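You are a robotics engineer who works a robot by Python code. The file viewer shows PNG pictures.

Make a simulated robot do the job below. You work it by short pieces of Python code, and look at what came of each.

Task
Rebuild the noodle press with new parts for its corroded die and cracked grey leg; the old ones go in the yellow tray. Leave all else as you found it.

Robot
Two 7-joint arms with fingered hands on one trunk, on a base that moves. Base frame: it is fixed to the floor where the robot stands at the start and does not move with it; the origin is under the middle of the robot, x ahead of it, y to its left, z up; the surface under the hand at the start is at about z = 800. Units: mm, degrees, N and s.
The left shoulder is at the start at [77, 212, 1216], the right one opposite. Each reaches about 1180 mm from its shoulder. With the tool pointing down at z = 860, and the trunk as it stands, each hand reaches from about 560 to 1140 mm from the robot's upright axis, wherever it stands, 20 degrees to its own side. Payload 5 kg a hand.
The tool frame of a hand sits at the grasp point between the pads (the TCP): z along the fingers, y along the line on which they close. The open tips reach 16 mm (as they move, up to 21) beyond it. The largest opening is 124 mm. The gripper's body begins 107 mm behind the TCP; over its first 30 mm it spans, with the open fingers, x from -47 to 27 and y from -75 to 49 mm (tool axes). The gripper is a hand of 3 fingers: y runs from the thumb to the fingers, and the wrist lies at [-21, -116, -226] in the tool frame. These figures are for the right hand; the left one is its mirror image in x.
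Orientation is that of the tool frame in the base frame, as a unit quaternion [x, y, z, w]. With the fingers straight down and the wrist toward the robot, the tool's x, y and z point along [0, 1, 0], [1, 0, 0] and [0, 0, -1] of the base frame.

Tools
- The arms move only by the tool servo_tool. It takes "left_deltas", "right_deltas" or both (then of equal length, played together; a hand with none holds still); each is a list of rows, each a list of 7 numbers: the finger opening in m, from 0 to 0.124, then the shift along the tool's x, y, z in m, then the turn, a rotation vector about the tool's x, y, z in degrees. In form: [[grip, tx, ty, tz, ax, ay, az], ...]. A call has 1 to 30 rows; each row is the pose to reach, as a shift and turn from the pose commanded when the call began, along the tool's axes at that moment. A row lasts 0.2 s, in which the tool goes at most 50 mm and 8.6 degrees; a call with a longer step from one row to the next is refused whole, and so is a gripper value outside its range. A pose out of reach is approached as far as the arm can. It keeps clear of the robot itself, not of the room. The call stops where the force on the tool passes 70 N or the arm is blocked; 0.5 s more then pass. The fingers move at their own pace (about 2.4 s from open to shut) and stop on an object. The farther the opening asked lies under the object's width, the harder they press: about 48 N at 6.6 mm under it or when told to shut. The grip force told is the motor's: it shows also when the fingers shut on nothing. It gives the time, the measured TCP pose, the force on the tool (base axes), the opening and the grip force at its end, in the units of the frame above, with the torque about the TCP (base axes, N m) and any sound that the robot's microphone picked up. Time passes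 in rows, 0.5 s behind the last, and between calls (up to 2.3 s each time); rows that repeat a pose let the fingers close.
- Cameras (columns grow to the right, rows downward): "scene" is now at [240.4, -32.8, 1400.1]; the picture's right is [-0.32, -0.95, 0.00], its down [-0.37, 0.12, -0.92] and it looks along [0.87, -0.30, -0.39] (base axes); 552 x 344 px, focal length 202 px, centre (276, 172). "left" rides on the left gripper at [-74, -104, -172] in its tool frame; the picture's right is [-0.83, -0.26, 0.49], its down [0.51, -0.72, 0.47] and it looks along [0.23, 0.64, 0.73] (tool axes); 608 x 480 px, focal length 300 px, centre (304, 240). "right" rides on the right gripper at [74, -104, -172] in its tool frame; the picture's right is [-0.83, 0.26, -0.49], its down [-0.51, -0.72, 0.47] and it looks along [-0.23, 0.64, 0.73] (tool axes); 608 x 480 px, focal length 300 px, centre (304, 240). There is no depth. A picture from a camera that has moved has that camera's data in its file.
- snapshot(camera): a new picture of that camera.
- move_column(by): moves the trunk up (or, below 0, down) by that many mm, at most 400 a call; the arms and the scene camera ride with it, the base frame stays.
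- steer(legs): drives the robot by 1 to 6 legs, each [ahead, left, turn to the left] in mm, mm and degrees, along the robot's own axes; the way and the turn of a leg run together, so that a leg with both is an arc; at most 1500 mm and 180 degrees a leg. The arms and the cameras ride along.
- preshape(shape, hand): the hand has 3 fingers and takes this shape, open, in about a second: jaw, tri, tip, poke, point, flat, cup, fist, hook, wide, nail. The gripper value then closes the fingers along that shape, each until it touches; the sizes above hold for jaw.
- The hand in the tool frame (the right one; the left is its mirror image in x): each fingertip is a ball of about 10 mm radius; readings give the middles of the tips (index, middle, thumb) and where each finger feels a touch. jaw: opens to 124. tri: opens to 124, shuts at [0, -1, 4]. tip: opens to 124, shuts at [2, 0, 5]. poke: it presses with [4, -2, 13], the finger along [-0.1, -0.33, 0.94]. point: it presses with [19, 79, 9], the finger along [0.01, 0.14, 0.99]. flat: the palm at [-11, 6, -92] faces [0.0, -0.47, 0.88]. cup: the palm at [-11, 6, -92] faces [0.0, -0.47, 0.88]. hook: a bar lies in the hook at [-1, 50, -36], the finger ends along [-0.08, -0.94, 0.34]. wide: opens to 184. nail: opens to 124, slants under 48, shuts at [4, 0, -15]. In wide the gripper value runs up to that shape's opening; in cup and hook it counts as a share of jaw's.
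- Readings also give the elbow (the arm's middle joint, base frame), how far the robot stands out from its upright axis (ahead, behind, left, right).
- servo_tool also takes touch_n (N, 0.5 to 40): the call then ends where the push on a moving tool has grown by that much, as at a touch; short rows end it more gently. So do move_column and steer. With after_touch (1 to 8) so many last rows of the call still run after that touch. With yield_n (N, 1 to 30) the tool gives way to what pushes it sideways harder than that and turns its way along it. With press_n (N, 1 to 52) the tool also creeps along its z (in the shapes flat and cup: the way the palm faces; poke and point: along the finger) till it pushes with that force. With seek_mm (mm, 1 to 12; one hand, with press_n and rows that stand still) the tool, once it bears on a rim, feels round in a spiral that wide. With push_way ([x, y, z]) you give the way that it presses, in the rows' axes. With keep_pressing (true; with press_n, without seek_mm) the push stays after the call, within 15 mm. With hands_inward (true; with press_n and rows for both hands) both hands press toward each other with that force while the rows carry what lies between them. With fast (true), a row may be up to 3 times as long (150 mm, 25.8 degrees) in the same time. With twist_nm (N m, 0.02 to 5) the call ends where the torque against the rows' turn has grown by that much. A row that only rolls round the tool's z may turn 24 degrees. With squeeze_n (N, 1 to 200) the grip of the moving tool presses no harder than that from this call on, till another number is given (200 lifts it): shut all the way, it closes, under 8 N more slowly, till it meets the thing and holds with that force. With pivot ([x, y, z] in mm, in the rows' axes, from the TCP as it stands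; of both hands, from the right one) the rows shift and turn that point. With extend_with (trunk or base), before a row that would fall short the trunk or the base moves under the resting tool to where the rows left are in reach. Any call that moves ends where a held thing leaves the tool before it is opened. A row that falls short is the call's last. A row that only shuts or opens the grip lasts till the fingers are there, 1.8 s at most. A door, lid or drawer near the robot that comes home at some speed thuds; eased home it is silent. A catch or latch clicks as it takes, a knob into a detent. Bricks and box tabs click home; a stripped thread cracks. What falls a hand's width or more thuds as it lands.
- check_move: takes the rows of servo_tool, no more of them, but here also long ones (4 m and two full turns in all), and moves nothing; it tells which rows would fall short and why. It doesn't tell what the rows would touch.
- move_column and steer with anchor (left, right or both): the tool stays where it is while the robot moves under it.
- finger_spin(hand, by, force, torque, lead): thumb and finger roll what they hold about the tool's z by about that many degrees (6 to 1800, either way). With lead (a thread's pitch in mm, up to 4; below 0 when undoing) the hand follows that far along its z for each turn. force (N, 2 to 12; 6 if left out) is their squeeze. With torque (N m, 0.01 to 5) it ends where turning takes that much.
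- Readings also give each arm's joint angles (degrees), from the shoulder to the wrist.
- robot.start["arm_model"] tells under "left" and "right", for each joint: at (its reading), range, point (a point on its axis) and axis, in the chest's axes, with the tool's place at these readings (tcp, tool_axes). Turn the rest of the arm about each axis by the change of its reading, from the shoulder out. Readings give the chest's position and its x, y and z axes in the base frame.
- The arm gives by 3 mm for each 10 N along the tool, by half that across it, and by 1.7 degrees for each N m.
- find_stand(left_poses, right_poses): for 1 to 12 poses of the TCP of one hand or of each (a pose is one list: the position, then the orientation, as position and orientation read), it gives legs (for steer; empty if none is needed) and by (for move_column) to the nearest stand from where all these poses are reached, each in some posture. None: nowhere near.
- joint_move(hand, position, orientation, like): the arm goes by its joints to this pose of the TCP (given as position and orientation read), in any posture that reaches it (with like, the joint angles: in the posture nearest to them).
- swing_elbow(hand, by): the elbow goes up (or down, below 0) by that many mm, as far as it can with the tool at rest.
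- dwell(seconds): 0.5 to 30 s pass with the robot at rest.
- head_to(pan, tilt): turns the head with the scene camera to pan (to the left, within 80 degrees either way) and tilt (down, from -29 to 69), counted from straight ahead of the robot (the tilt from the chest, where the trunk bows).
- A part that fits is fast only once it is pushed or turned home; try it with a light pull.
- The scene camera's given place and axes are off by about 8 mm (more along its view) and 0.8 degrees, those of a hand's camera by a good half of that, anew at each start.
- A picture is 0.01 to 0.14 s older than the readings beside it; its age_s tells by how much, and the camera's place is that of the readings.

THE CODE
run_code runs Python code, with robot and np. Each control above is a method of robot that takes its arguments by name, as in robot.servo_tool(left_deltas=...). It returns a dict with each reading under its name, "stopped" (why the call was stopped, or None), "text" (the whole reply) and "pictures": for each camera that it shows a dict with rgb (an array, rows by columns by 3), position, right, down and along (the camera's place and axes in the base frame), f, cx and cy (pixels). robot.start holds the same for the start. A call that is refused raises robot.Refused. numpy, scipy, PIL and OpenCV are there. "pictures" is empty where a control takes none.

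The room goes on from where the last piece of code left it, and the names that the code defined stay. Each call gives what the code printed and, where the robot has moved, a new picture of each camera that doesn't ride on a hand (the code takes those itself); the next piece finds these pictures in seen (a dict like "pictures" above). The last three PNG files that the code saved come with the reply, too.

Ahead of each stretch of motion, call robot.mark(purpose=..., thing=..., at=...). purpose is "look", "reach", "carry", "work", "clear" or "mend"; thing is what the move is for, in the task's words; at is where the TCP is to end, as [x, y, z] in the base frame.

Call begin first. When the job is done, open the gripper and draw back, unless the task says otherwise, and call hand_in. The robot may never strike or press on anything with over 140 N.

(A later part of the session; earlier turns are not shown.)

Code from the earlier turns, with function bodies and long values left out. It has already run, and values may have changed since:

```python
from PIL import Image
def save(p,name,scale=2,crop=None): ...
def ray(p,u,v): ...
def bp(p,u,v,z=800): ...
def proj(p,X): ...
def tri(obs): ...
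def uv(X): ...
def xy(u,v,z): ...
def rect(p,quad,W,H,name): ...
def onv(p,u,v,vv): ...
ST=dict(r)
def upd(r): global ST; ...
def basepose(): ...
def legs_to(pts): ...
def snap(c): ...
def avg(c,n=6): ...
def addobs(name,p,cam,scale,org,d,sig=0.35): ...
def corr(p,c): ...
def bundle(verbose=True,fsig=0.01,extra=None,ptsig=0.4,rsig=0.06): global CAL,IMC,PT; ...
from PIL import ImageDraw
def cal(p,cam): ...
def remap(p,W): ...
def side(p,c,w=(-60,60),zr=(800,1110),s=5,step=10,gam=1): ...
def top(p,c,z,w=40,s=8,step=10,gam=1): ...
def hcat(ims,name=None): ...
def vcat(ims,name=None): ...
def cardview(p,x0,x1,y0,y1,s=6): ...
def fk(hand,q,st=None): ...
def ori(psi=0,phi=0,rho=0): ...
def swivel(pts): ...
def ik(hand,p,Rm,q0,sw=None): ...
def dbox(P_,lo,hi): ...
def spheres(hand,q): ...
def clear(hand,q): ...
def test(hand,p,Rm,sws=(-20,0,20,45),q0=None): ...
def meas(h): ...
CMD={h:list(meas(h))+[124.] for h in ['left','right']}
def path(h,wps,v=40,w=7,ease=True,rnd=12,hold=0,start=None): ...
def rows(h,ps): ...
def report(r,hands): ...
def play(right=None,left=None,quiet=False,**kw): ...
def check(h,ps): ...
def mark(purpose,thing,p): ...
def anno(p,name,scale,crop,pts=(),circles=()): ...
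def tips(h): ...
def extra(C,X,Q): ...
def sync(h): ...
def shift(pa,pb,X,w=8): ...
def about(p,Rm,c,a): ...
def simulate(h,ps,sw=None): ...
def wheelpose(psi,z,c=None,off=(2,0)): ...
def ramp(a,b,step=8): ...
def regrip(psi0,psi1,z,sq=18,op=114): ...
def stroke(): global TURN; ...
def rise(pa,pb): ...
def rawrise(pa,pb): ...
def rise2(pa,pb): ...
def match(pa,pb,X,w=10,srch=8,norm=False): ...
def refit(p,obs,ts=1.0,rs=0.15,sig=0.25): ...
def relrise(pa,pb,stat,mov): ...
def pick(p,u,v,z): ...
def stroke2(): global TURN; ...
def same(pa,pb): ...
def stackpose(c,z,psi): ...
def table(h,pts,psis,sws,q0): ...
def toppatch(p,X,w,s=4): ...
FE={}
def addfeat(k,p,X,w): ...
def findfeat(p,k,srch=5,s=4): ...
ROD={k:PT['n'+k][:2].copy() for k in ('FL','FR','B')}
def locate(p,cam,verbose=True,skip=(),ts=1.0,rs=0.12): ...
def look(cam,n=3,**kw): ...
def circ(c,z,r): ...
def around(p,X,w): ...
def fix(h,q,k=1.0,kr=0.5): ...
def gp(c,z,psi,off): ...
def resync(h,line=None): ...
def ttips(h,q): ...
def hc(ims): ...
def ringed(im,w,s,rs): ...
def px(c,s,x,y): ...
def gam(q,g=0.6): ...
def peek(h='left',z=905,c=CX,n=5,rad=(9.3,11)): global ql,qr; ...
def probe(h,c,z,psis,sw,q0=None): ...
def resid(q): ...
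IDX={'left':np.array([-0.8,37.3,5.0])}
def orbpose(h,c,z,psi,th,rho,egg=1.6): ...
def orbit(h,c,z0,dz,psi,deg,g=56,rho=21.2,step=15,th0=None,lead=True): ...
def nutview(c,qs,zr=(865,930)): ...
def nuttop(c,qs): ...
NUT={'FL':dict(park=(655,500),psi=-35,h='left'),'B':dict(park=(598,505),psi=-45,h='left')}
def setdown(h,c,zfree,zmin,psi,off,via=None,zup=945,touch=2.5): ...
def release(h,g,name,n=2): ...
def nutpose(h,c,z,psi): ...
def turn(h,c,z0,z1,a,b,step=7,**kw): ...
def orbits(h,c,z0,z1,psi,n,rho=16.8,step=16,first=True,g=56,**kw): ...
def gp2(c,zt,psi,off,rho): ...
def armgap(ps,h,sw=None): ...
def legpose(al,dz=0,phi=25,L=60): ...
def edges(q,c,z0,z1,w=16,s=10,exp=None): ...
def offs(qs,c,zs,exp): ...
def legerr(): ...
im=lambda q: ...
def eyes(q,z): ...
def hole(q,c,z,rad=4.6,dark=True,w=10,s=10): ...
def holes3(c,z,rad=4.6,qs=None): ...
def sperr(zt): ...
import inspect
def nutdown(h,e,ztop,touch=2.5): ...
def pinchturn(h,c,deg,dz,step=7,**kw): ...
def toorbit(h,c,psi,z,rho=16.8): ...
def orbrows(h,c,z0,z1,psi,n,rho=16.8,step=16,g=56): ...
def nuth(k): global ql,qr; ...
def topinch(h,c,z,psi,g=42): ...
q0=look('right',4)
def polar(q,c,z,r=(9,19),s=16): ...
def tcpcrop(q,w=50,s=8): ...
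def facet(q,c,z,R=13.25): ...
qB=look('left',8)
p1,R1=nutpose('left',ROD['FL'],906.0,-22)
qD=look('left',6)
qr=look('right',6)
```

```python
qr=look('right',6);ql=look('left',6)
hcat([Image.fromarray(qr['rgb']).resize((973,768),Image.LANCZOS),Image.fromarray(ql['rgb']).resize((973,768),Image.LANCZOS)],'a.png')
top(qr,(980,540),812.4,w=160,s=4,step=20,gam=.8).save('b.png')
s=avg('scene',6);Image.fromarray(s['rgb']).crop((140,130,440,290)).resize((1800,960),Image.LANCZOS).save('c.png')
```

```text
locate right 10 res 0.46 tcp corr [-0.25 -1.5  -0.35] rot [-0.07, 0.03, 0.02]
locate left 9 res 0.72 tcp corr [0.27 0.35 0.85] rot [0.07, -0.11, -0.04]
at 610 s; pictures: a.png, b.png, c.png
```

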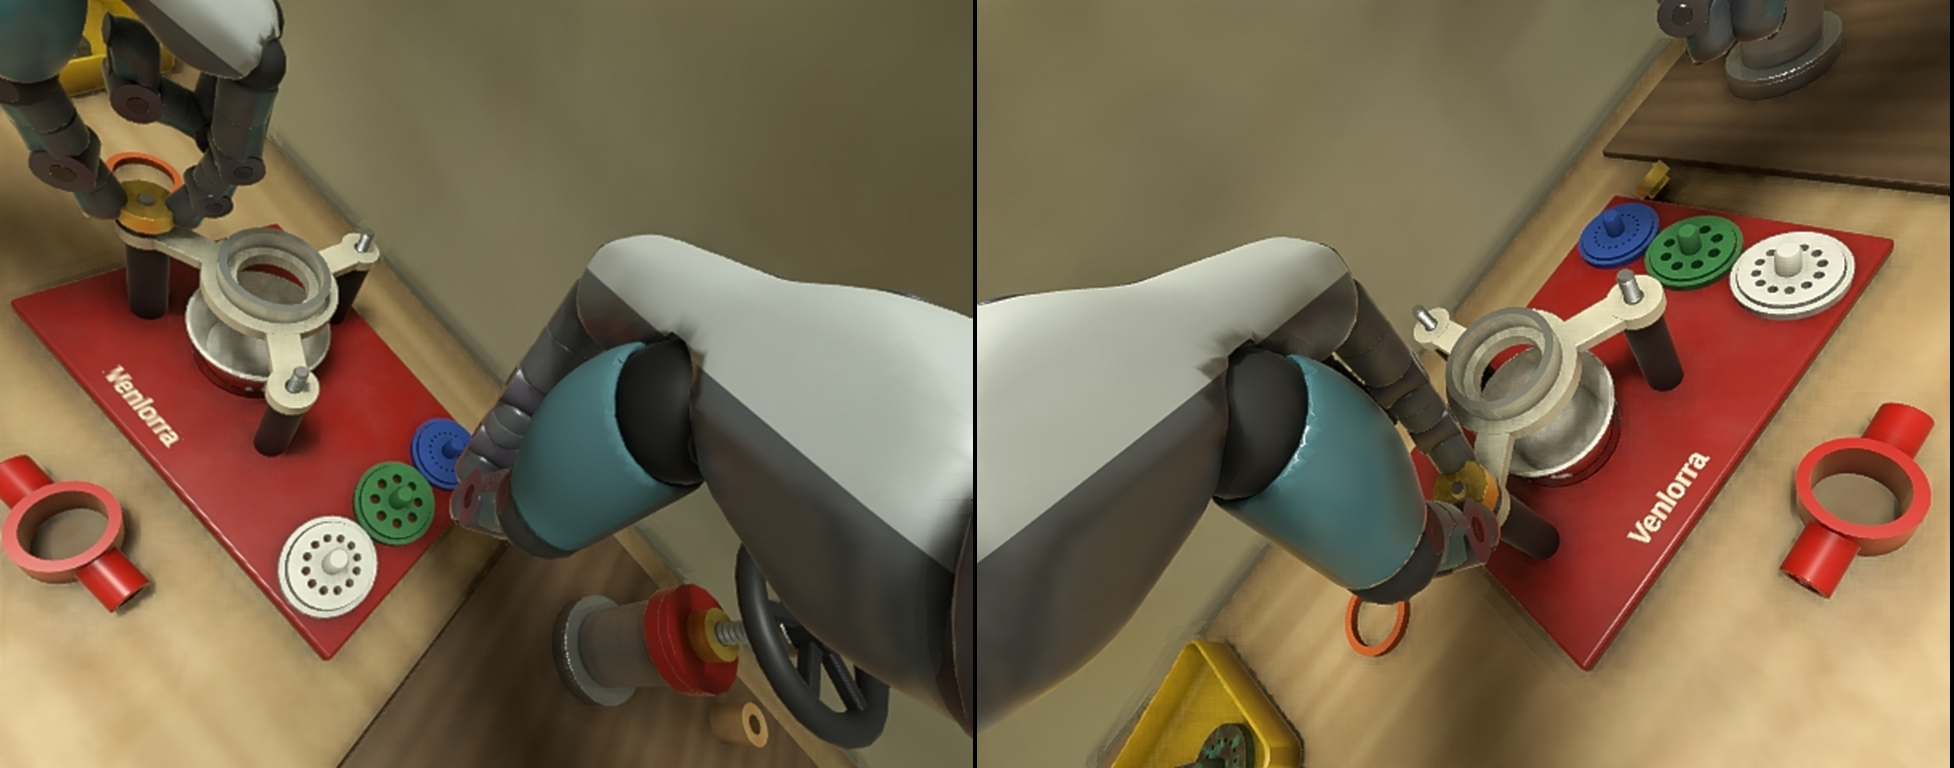

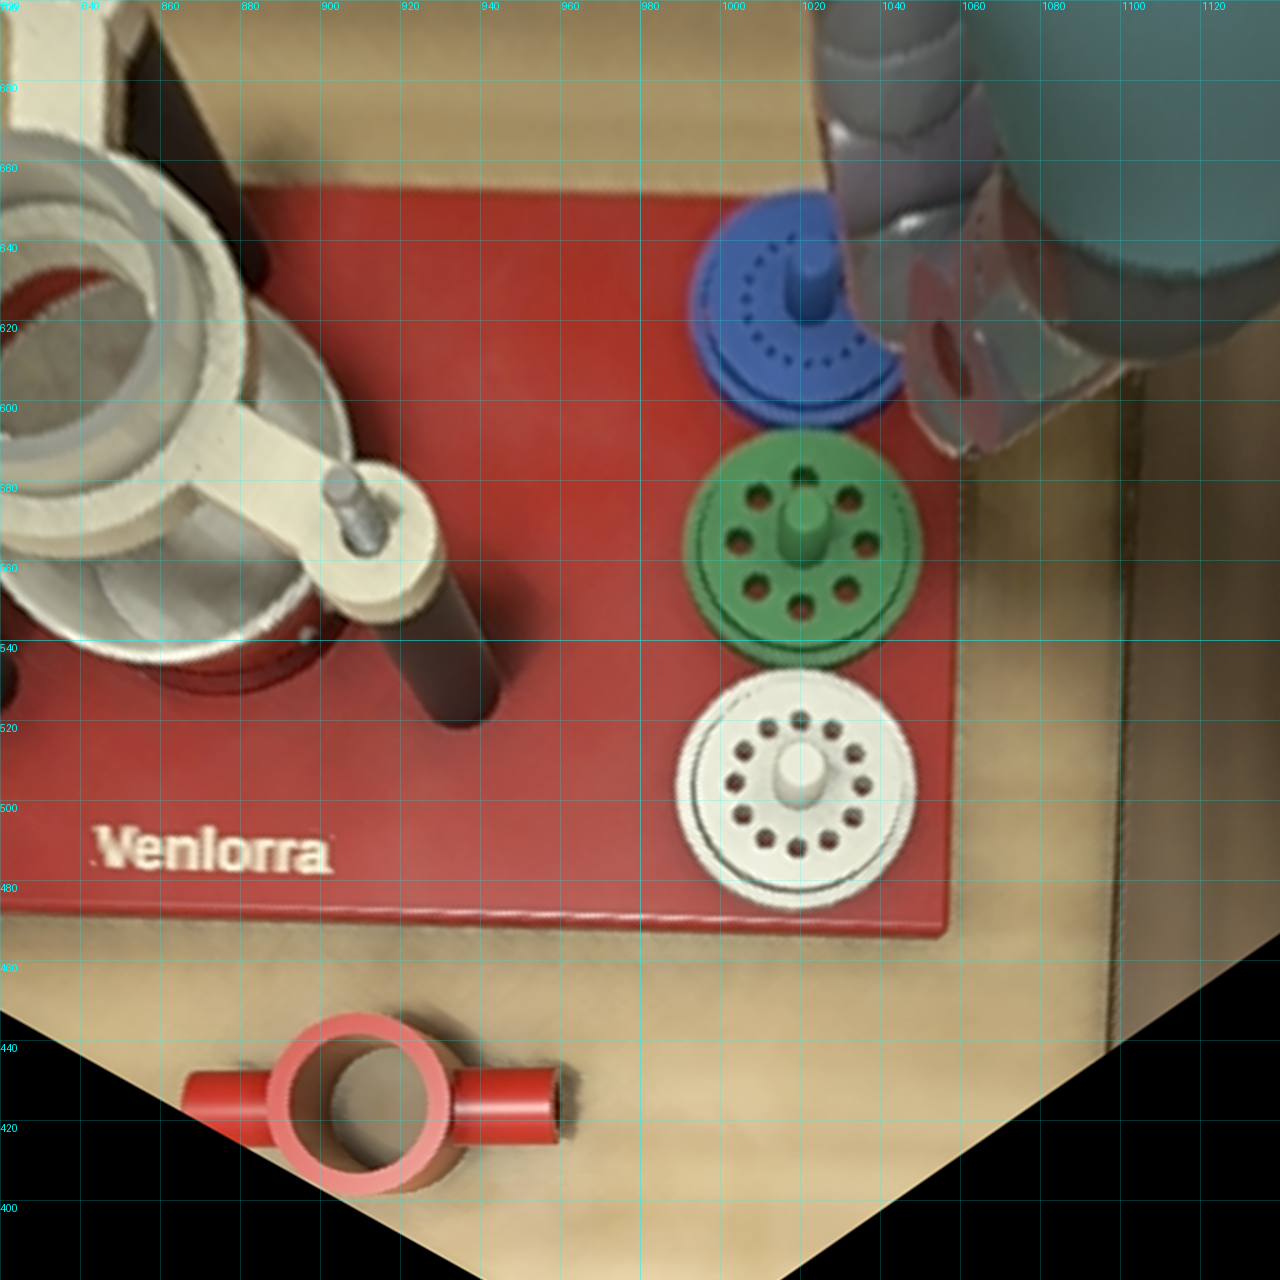

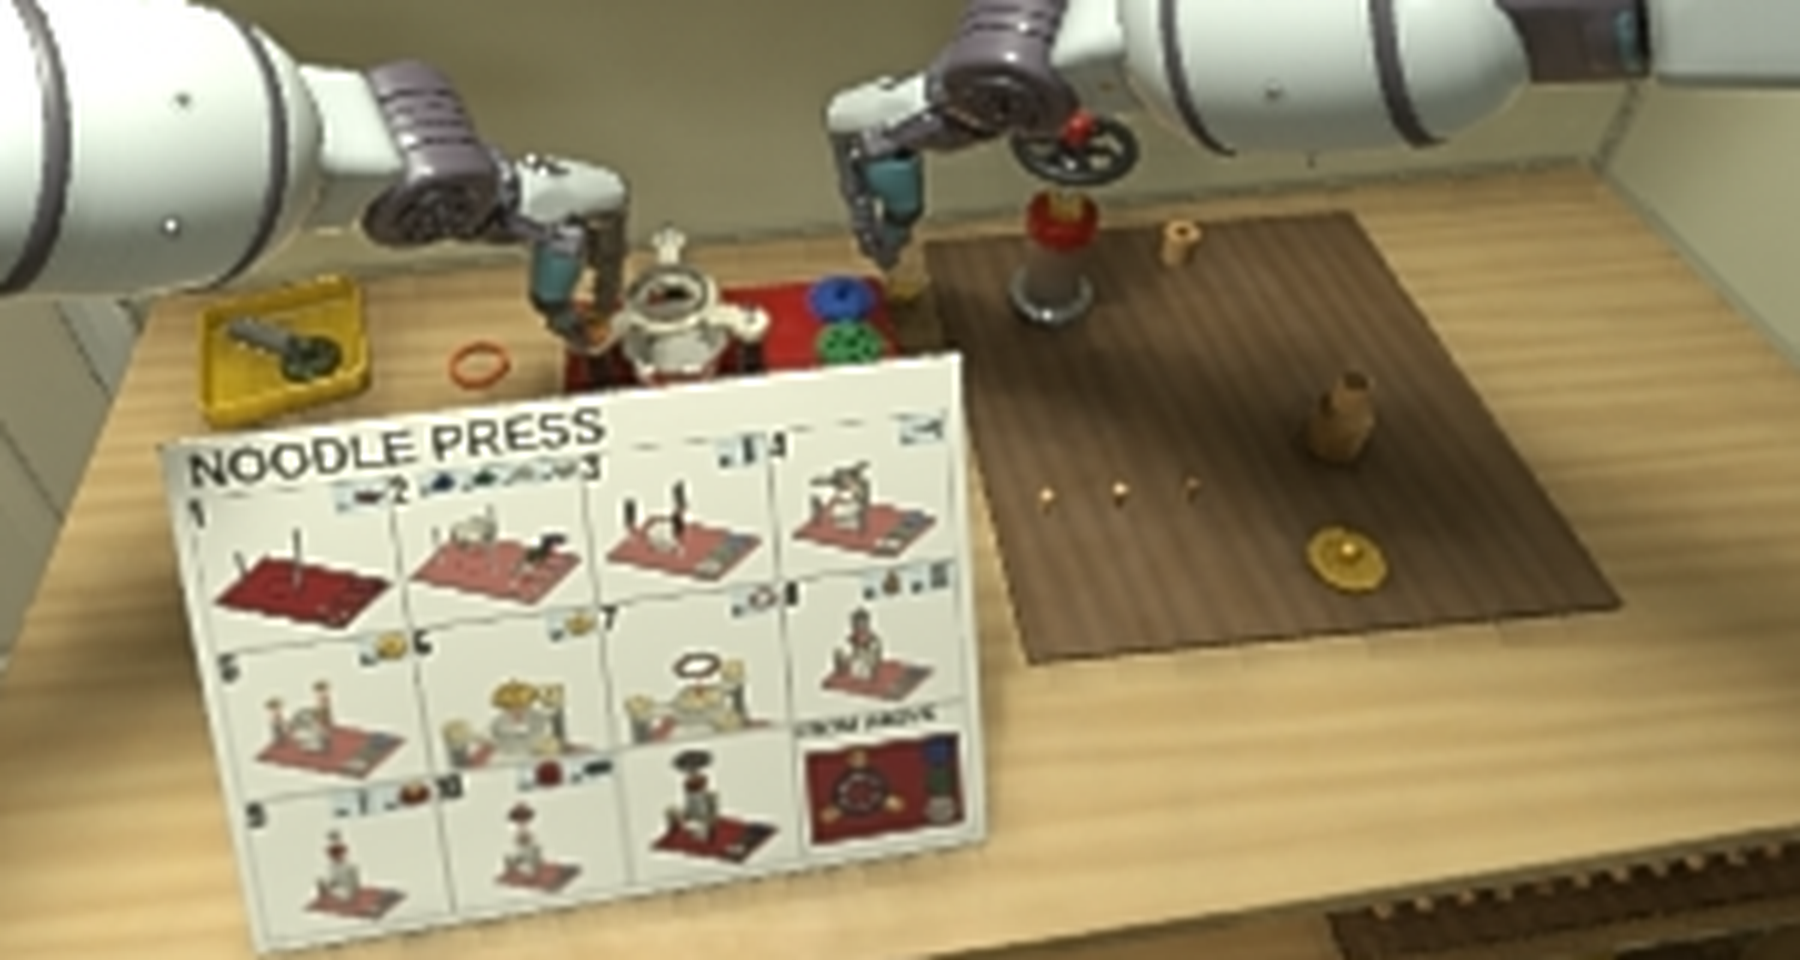

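```python
resid(qr);resid(ql)
ql=look('left',12,skip=('wL','wR','wF'));qr=look('right',8,skip=('wL','wR','wF'));resid(qr);resid(ql)
a=anno(gam(ql),None,14,around(ql,(1078,625,812),30))
hcat([a,top(ql,(1078,625),814,w=40,s=10,step=10,gam=.6)],'a.png')
hcat([top(q,(1020,565),820,w=100,s=4,step=20,gam=.8) for q in (q0,qr)],'b.png')
```

```text
{'lgV': ([-0.0, -0.1], 0.99), 'lgo': ([-0.1, -0.0], 0.99), 'lga': ([-0.1, 0.0], 0.99), 'wL': ([0.4, -0.2], 0.96), 'wR': ([0.3, -0.2], 0.97), 'wF': ([0.3, -0.3], 0.98), 'gL': ([-0.2, 0.1], 0.97), 'gR': ([-0.1, 0.2], 0.95), 'gF': ([-0.2, 0.2], 0.97), 'bF': ([-0.2, 0.2], 0.92)}
{'lgV': ([0.1, -0.0], 0.93), 'lgo': ([-0.1, 0.0], 0.95), 'lga': ([-0.1, 0.0], 0.96), 'wL': ([0.7, -0.4], 0.92), 'wF': ([0.6, -0.5], 0.96), 'gL': ([-0.3, 0.2], 0.9), 'gR': ([-0.0, 0.3], 0.84), 'gF': ([-0.1, 0.3], 0.93), 'bF': ([-0.1, 0.2], 0.9)}
locate left 7 res 0.20 tcp corr [0.22 0.4  0.94] rot [0.03, -0.05, -0.1]
locate right 7 res 0.06 tcp corr [ 0.04 -1.28 -0.12] rot [-0.05, -0.07, -0.0]
{'lgV': ([0.0, -0.0], 0.99), 'lgo': ([0.0, -0.0], 1.0), 'lga': ([-0.0, 0.0], 0.99), 'wL': ([0.6, -0.4], 0.96), 'wR': ([0.6, -0.4], 0.97), 'wF': ([0.5, -0.4], 0.98), 'gL': ([-0.1, -0.1], 0.97), 'gR': ([0.0, -0.0], 0.95), 'gF': ([0.0, 0.1], 0.97), 'bF': ([-0.1, -0.0], 0.93)}
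{'lgV': ([0.1, -0.0], 0.93), 'lgo': ([-0.0, -0.0], 0.95), 'lga': ([-0.1, -0.0], 0.96), 'wL': ([0.9, -0.6], 0.92), 'wF': ([0.9, -0.6], 0.96), 'gL': ([-0.3, 0.1], 0.9), 'gR': ([0.1, 0.1], 0.84), 'gF': ([0.0, 0.1], 0.93), 'bF': ([-0.0, 0.0], 0.9)}
at 610 s; pictures: a.png, b.png
```

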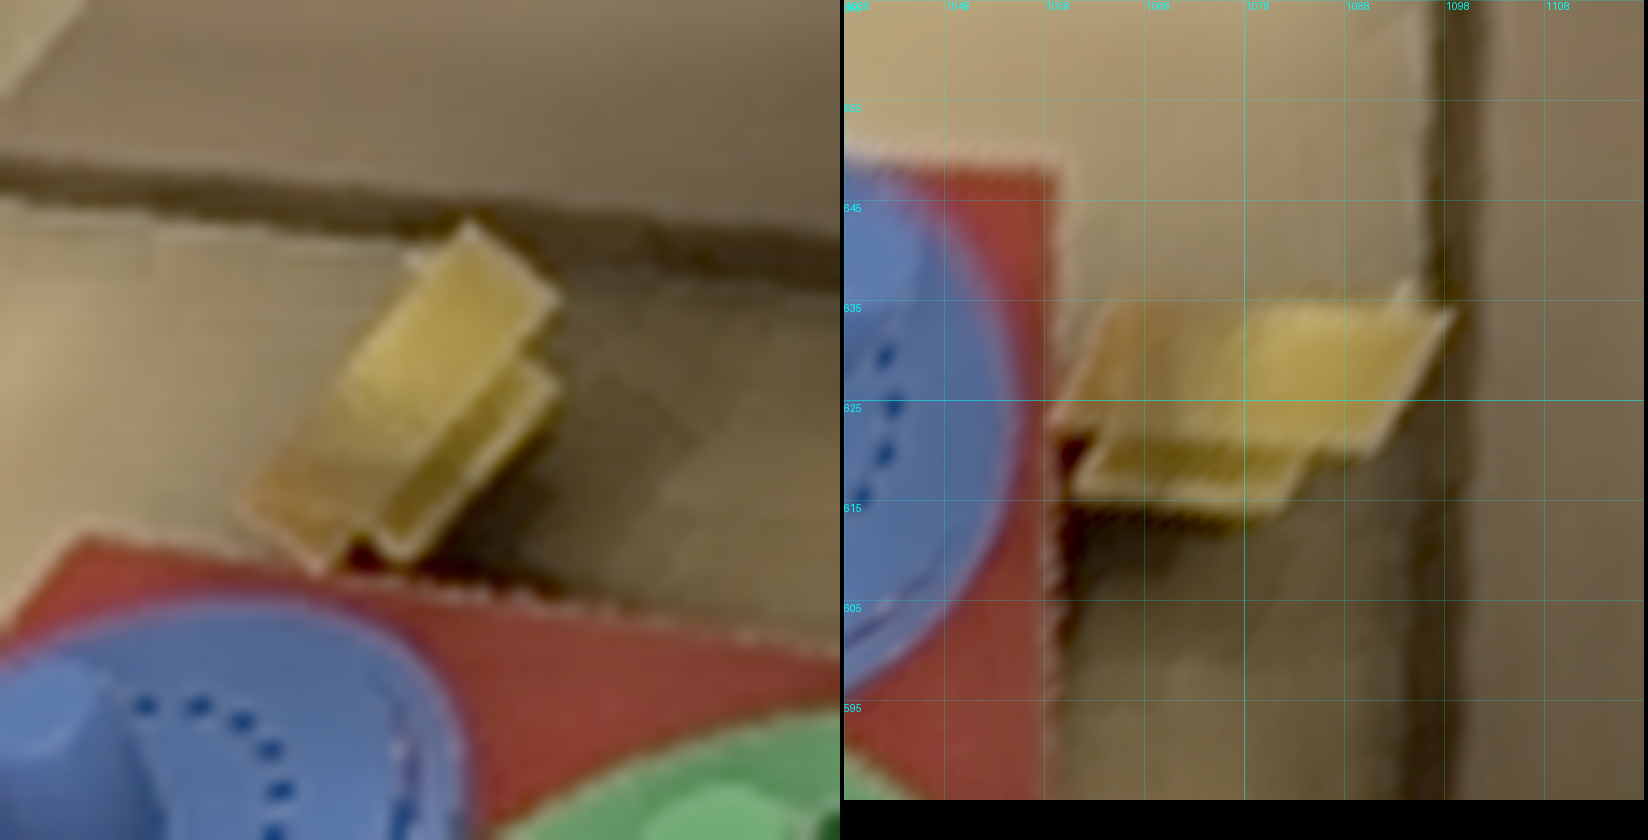

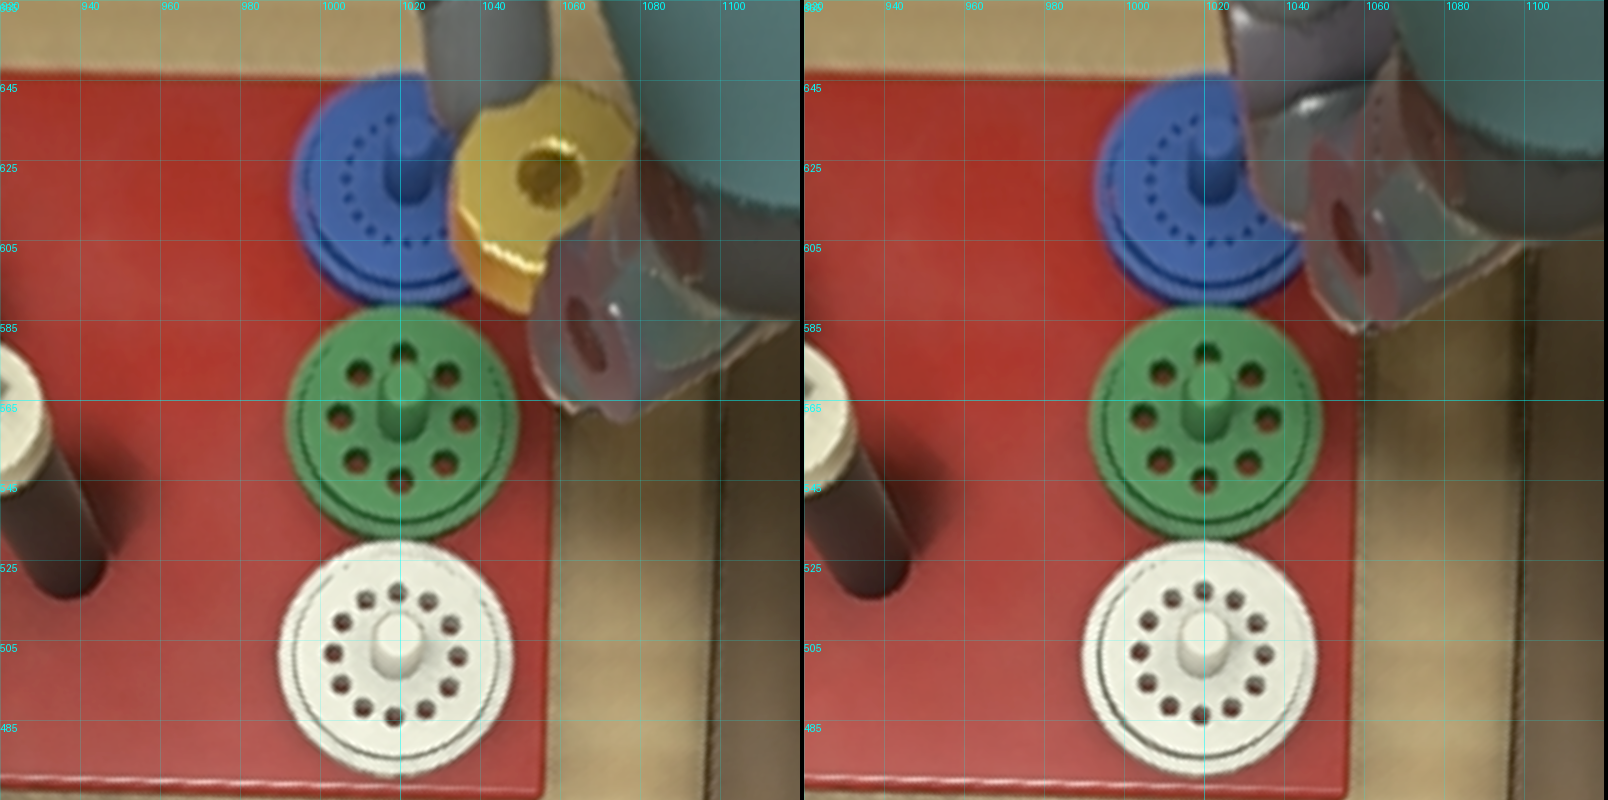

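```python
for k in ('wL','wR','wF'): FE[k]['X']=np.array(FE[k]['X'],float)+[0.6,-0.4,0]
def nutmodel(pv,az,tilt,hn=5.0,rn=8.5):
    a=np.array([np.sin(np.radians(tilt))*np.cos(np.radians(az)),np.sin(np.radians(tilt))*np.sin(np.radians(az)),np.cos(np.radians(tilt))])
    s=np.array([-np.sin(np.radians(az)),np.cos(np.radians(az)),0]);d=np.cross(s,a);d*=(-1 if d[2]>0 else 1)
    N=np.array([pv[0],pv[1],800.5])-rn*d;t=np.linspace(0,2*np.pi,37)
    return [N+h*a+r*(np.cos(t)[:,None]*d+np.sin(t)[:,None]*s) for h,r in ((0,rn),(hn,13.3),(15,13.3),(15,4))]
def overlay(q,curves,c,w=30,s=14):
    box=around(q,c,w);im=Image.fromarray(gam(q)['rgb'] if isinstance(gam(q),dict) else gam(q)).crop(box).resize(((box[2]-box[0])*s,(box[3]-box[1])*s),Image.BICUBIC);D=ImageDraw.Draw(im)
    for C in curves:
        P=[((proj(q,xy(*X))[0]+.5-box[0])*s,(proj(q,xy(*X))[1]+.5-box[1])*s) for X in C];D.line(P,fill=(0,255,0),width=1)
    return im
print(uv(ql['position']),around(ql,(1078,625,812),30))
s0=avg('scene',8);s0,_=locate(s0,'scene')
hcat([overlay(ql,nutmodel((1076,621),90,52),(1078,625,812)),overlay(s0,nutmodel((1076,621),90,52),(1078,625,812),15,28)],'a.png')
```

```text
[ 828.91  404.16 1075.94] (393, 84, 453, 144)
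locate scene too few []
at 610 s; pictures: a.png
```

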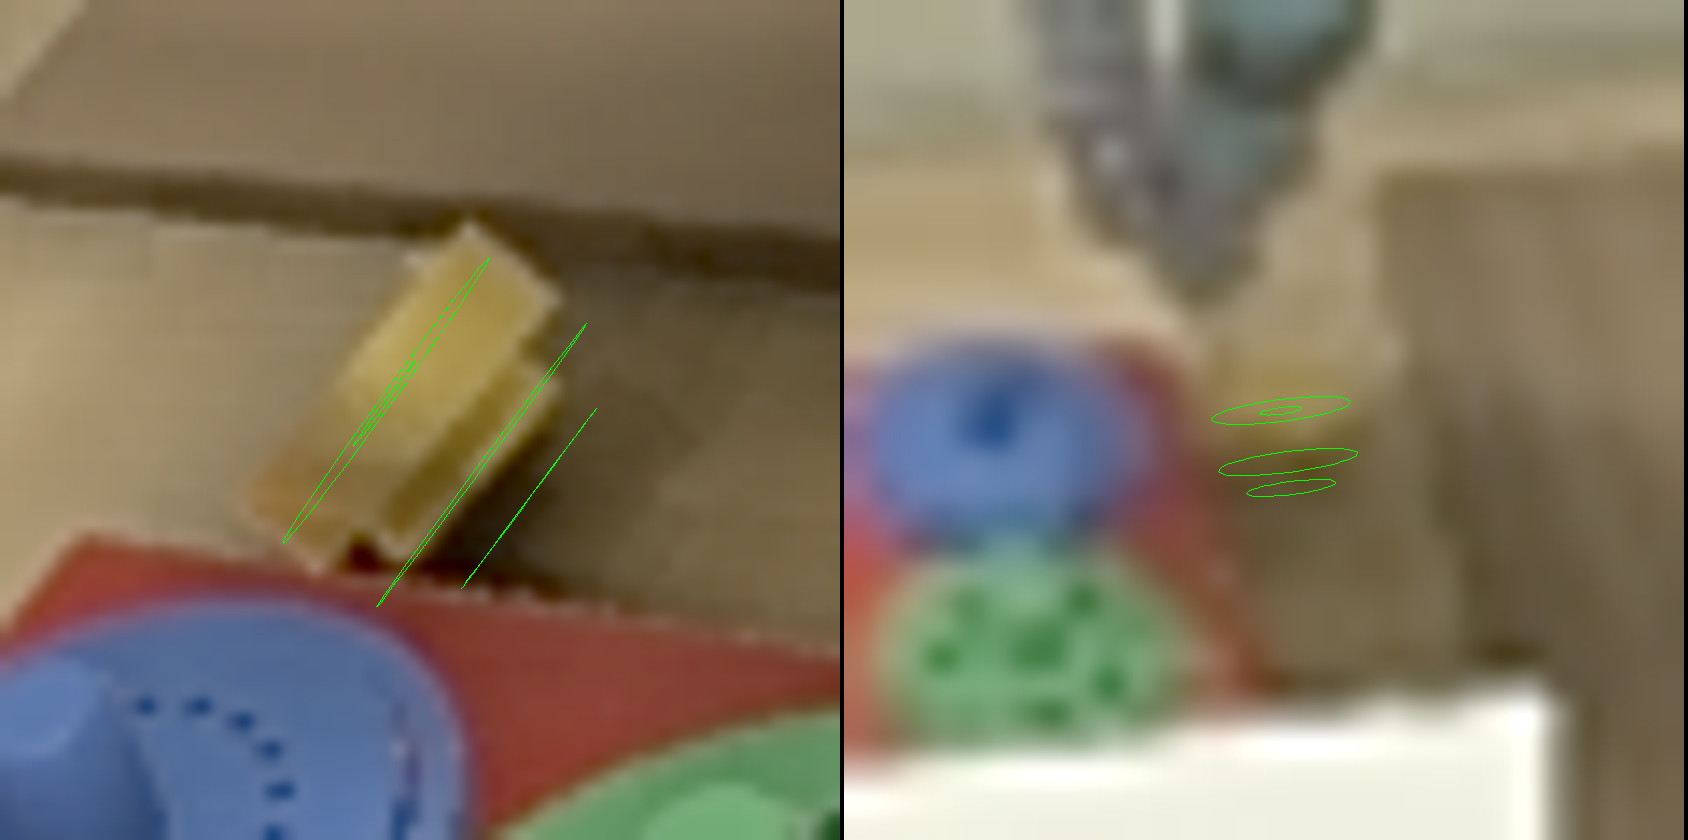

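```python
from scipy.optimize import least_squares
box=(393,84);pts=np.array([[560,385],[400,562],[560,298],[322,573],[467,220],[240,505]])/14+box
dirn=(pts[4]-pts[5]);dirn/=np.linalg.norm(dirn)
def res(x):
    C=nutmodel(x[:2],x[2],x[3],x[4],x[5]);o=[]
    for i in range(3):
        P=proj(ql,np.array([xy(*X) for X in C[i]]));s=P@dirn;o+=list(P[s.argmax()]-pts[2*i])+list(P[s.argmin()]-pts[2*i+1])
    return o+[(x[3]-np.degrees(np.arctan2(x[4],13.3-x[5])))*.1]
f=least_squares(res,[1076,625,85,50,5,8.5],diff_step=1e-4);print(f.x,np.round(f.fun,1))
x=f.x;overlay(ql,nutmodel(x[:2],x[2],x[3],x[4],x[5]),(1078,625,812)).save('a.png')
sync('right');CMD['right'][1]=ori(20)
def stackgap(h,ps,sw=None):
    q=ST[h+'_joint angles'];sw=swivel(fk(h,q)[0]) if sw is None else sw;m=1e9
    for p,Rm,g in ps:
        q,e=ik(h,p,Rm,q,sw);c,r=spheres(h,q);d=np.hypot(c[:,0]-1205,c[:,1]-599)
        for R_,z0,z1 in ((53,985,1010),(15,1000,1040),(36,808,985)):
            m=min(m,(np.hypot(np.maximum(d-R_,0),np.maximum(0,np.maximum(z0-c[:,2],c[:,2]-z1)))-r).min())
    return round(m)
for psi in (-20,-10,0,10,20):
    ps=[(np.array([1075,610,z]),ori(psi),56) for z in (900,860,818)];print(psi,stackgap('right',ps));simulate('right',ps)
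```

```text
[1077.9   626.04   83.65   50.3     4.93    9.11] [ 0.1 -0.2  0.3  0.1 -0.4  0.4  0.3 -0.3 -0.2  0.7 -0.  -0.6  0.1]
-20 32
right n 3 worst {'card': 67, 'shelf': 186, 'brk': 222, 'wall': 67, 'low': 882} ikerr 0.0 qend [  84.   25. -113.   61. -131.   47.  -95.]
-10 27
right n 3 worst {'card': 78, 'shelf': 188, 'brk': 222, 'wall': 65, 'low': 882} ikerr 0.0 qend [  84.   26. -112.   61. -129.   40. -105.]
0 23
right n 3 worst {'card': 91, 'shelf': 189, 'brk': 221, 'wall': 64, 'low': 882} ikerr 0.0 qend [  84.   28. -112.   61. -125.   34. -118.]
10 15
right n 3 worst {'card': 105, 'shelf': 189, 'brk': 221, 'wall': 63, 'low': 882} ikerr 0.0 qend [  83.   28. -112.   59. -115.   28. -136.]
20 1
right n 3 worst {'card': 118, 'shelf': 188, 'brk': 222, 'wall': 63, 'low': 882} ikerr 0.0 qend [  83.   29. -111.   57.  -99.   24. -160.]
at 610 s; pictures: a.png
```

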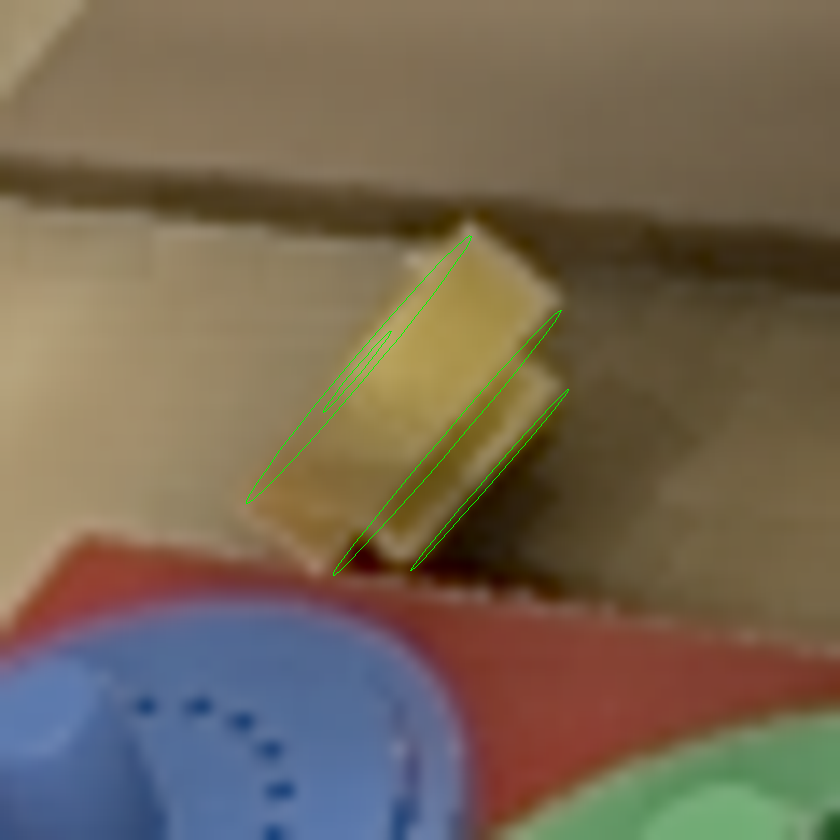

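```python
PV=x[:2].copy();az=np.radians(x[2]);DN=np.array([np.cos(az),np.sin(az)]);Rn=ori(x[2]-90)
def idxpose(d,z): return np.r_[PV+d*DN,z]-Rn@IDX['right']
p0,R0,_=CMD['left'];R0=ori(-28.6)
mark('clear','nut of the noodle press',(720,515,940))
r=play(left=[(p0,R0,44)],quiet=True,squeeze_n=7)
psl=path('left',[((p0[0],p0[1],932),R0,44,12),((720,515,942),ori(-35),44,25)],rnd=8)
ph=idxpose(24,852)
psr=path('right',[((ph[0]-5,ph[1]-15,915),Rn,56,26),(ph,Rn,56,18)],rnd=8)
simulate('left',psl);simulate('right',psr);print(stackgap('right',psr))
mark('mend','dropped nut of the noodle press',ph)
r=play(left=psl,right=psr)
qr=look('right',6);ql=look('left',6)
T=ttips('right',qr);print(qr['true'],T[0],ph)
hcat([overlay(qr,nutmodel(x[:2],x[2],x[3],x[4],x[5]),(1078,630,818),45,9),overlay(ql,nutmodel(x[:2],x[2],x[3],x[4],x[5]),(1078,630,818),30,14)],'a.png')
Image.fromarray(qr['rgb']).save('b.png')
```

```text
left n 8 worst {'card': 73, 'shelf': 171, 'brk': 213, 'wall': 141, 'low': 975} ikerr 0.0 qend [ 100.   38. -122.   84.   84.  -24.   18.]
right n 10 worst {'card': 101, 'shelf': 178, 'brk': 216, 'wall': 62, 'low': 921} ikerr 0.0 qend [  87.   28. -113.   65. -126.   40. -110.]
24
t 613.2 stopped None
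  > left joints allow a turn about the tool's z of: [0.0, 0.0]
  > right joints allow a turn about the tool's z of: [80.0, -20.0]
right pos [1075.2   614.31  856.9 ] -cmd [-1.23  1.59  0.  ] rot [-0.08, -0.14, 0.31] F [0.6  1.05 0.1 ] T [0.0, -0.02, -0.01] gap 53.1 grip 0.0
   tips [[0.4, 36.4, 5.3], [-12.5, -4.0, -57.2], [0.0, -38.9, 4.5]] q [87, 28, -112, 64, -126, 40, -111] sw 19 {'card': 103, 'shelf': 218, 'brk': 255, 'wall': 60, 'low': 921} chest [ 881.08 -285.68 1380.4 ]
left pos [721.51 514.58 942.6 ] -cmd [ 1.51 -0.42  0.6 ] rot [0.11, 0.0, 0.18] F [-0.37 -0.51 -0.6 ] T [-0.01, 0.01, 0.0] gap 44.6 grip 0.0
   tips [[-1.3, 31.4, 4.9], [13.4, -4.2, -56.9], [-0.1, -33.2, 3.9]] q [101, 38, -123, 84, 84, -24, 19] sw 27 {'card': 74, 'shelf': 175, 'brk': 218, 'wall': 159, 'low': 1008} chest [ 881.08 -285.68 1380.4 ]
locate right 4 res 0.42 tcp corr [ 1.63 -0.11 -1.13] rot [-0.01, 0.03, -0.05]
locate left 7 res 0.66 tcp corr [ 1.03 -0.43  0.2 ] rot [0.04, 0.05, 0.08]
[1076.82  614.2   855.77] [1080.27  650.43  850.43] [1076.42  612.72  856.9 ]
at 613 s; pictures: scene, a.png, b.png
```

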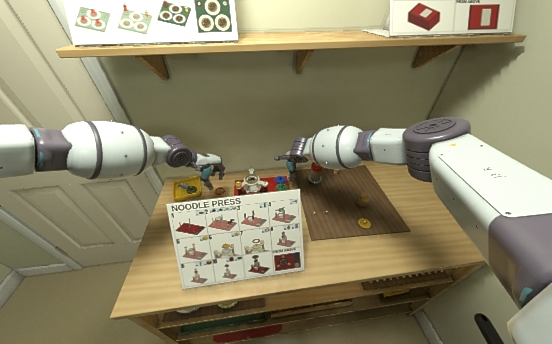

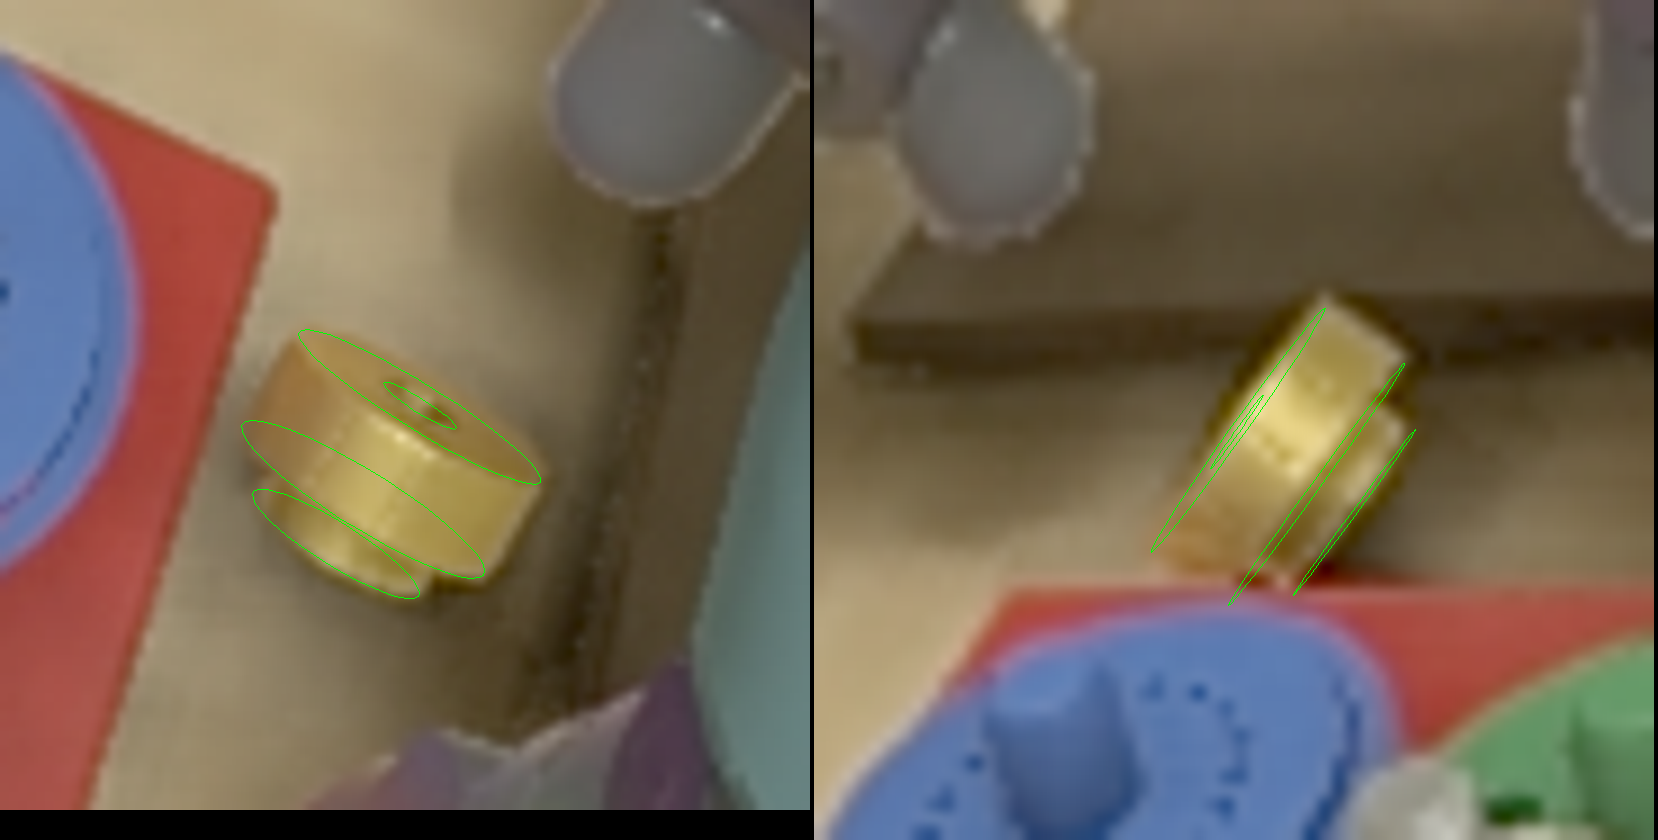

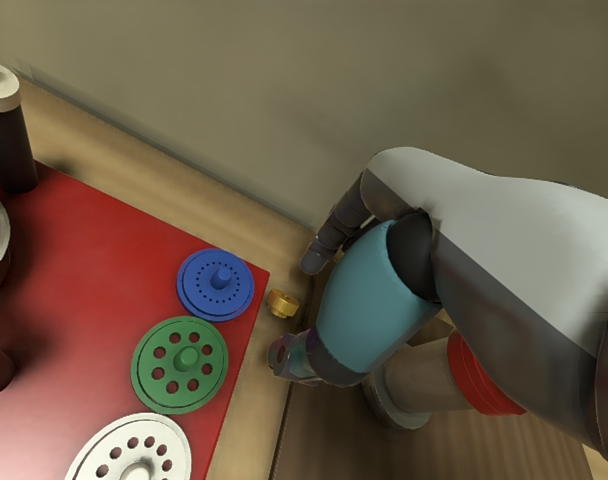

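```python
resid(qr);resid(ql)
fix('right',qr,0.7)
pe=idxpose(-1,831);mark('mend','dropped nut of the noodle press',pe)
r=play(right=path('right',[(idxpose(15,831),Rn,56,7),(idxpose(9,831),Rn,56,3),(pe,Rn,56,1.8)],rnd=3,ease=False),touch_n=3)
qr=look('right',6);T=ttips('right',qr);print(qr['true'],T[0],(T[0][:2]-PV)@DN)
cn=PV-8.8*DN
hcat([anno(gam(qr),None,9,around(qr,(1078,620,818),45)),top(qr,cn,815.5,w=28,s=14,step=4,gam=.7)],'a.png')
```

```text
{'gL': ([-0.2, -0.2], 0.88), 'gR': ([0.1, 0.0], 0.91), 'gF': ([0.0, 0.0], 0.86), 'bF': ([0.1, -0.0], 0.89)}
{'lgV': ([-0.1, 0.1], 0.99), 'lgo': ([-0.1, 0.1], 0.99), 'lga': ([-0.1, 0.1], 0.98), 'wL': ([0.3, -0.7], 0.93), 'wF': ([0.2, -0.7], 0.97), 'gF': ([-0.1, 0.4], 0.92), 'bF': ([0.1, 0.3], 0.87)}
t 616.0 stopped None
  > right joints allow a turn about the tool's z of: [90.0, -20.0]
right pos [1073.53  587.22  836.9 ] -cmd [-0.13 -0.66  1.  ] rot [-0.08, -0.14, 0.31] F [0.08 0.06 0.1 ] T [0.03, 0.04, 0.01] gap 53.1 grip 0.0
   tips [[0.4, 36.4, 5.3], [-12.5, -4.0, -57.2], [0.0, -38.9, 4.5]] q [86, 30, -112, 69, -131, 41, -106] sw 19 {'card': 87, 'shelf': 241, 'brk': 281, 'wall': 87, 'low': 901} chest [ 881.18 -285.48 1380.3 ]
locate right 7 res 0.74 tcp corr [ 0.25 -1.35  1.03] rot [-0.03, -0.01, -0.02]
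[1073.79  585.87  837.93] [1077.23  622.1   832.59] -3.987688268827413
at 616 s; pictures: scene, a.png
```

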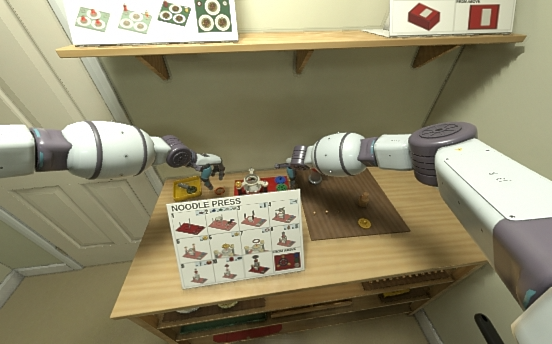

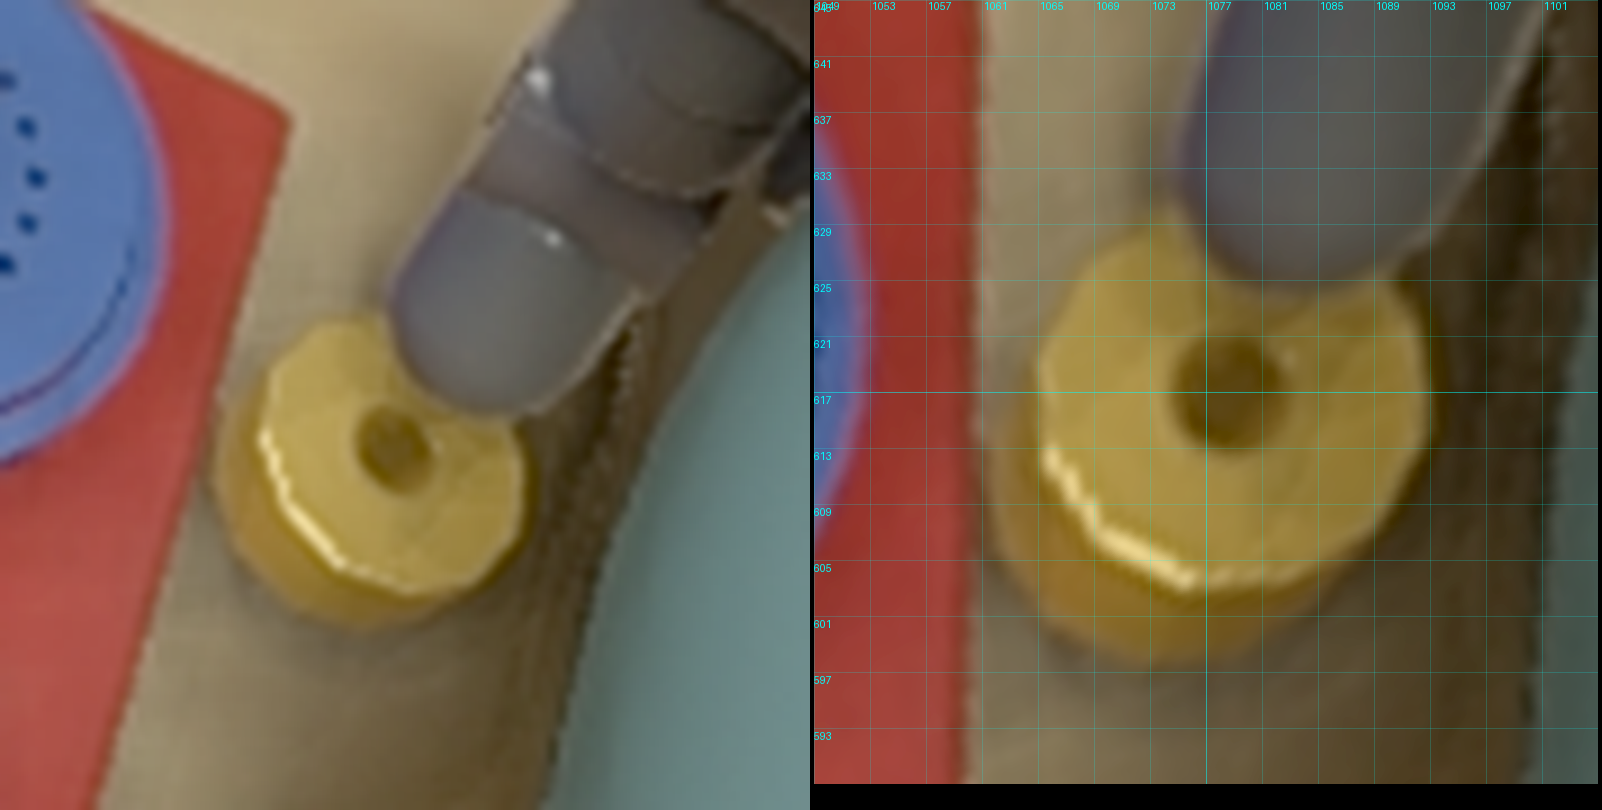

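```python
W3=('wL','wR','wF')
qr=look('right',8,skip=W3);resid(qr);ql=look('left',8,skip=W3);resid(ql)
cn=cn+hole(qr,cn,815.5,4.2);print(cn,qr['true'])
print({k:FE[k]['X'] for k in FE})
hcat([top(q,(1019,502),820,w=36,s=9,step=6,gam=1.3) for q in (NUT['FR']['grip'],qr,ql)],'a.png')
hcat([side(q,(1019,502),w=(-40,40),zr=(775,865),s=8,step=10,gam=1.3) for q in (qB,ql,qr)],'b.png')
```

```text
locate right 4 res 0.23 tcp corr [ 0.5  -0.45 -0.81] rot [-0.03, 0.0, -0.01]
{'wL': ([0.0, -0.8], 0.89), 'wR': ([-0.0, -0.9], 0.92), 'wF': ([-0.1, -1.0], 0.9), 'gL': ([-0.1, -0.1], 0.93), 'gR': ([0.1, -0.0], 0.91), 'gF': ([0.0, 0.0], 0.9), 'bF': ([-0.0, 0.0], 0.92)}
locate left 5 res 0.09 tcp corr [ 0.96 -0.63 -0.13] rot [0.03, 0.06, -0.01]
{'lgV': ([-0.0, -0.0], 0.99), 'lgo': ([-0.0, -0.0], 0.99), 'lga': ([-0.0, -0.0], 0.99), 'wL': ([0.4, -0.9], 0.94), 'wF': ([0.5, -1.0], 0.97), 'gF': ([0.1, 0.1], 0.9), 'bF': ([-0.1, -0.1], 0.89)}
[1077.93  616.79] [1074.03  586.77  836.09]
{'lgV': array([851.7 , 487.55, 812.67]), 'lgo': array([875.53, 487.55, 812.75]), 'lga': array([897.43, 486.49, 812.87]), 'wL': array([1003.09,  500.57,  820.71]), 'wR': array([1035.67,  499.95,  821.1 ]), 'wF': array([1018.87,  484.72,  820.66]), 'gL': array([1004.36,  560.23,  820.87]), 'gR': array([1036.16,  559.62,  820.8 ]), 'gF': array([1019.8 ,  544.34,  820.79]), 'bF': array([1020.76,  601.5 ,  820.4 ]), 'bR': array([1039.2 ,  618.45,  819.95])}
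at 616 s; pictures: a.png, b.png
```

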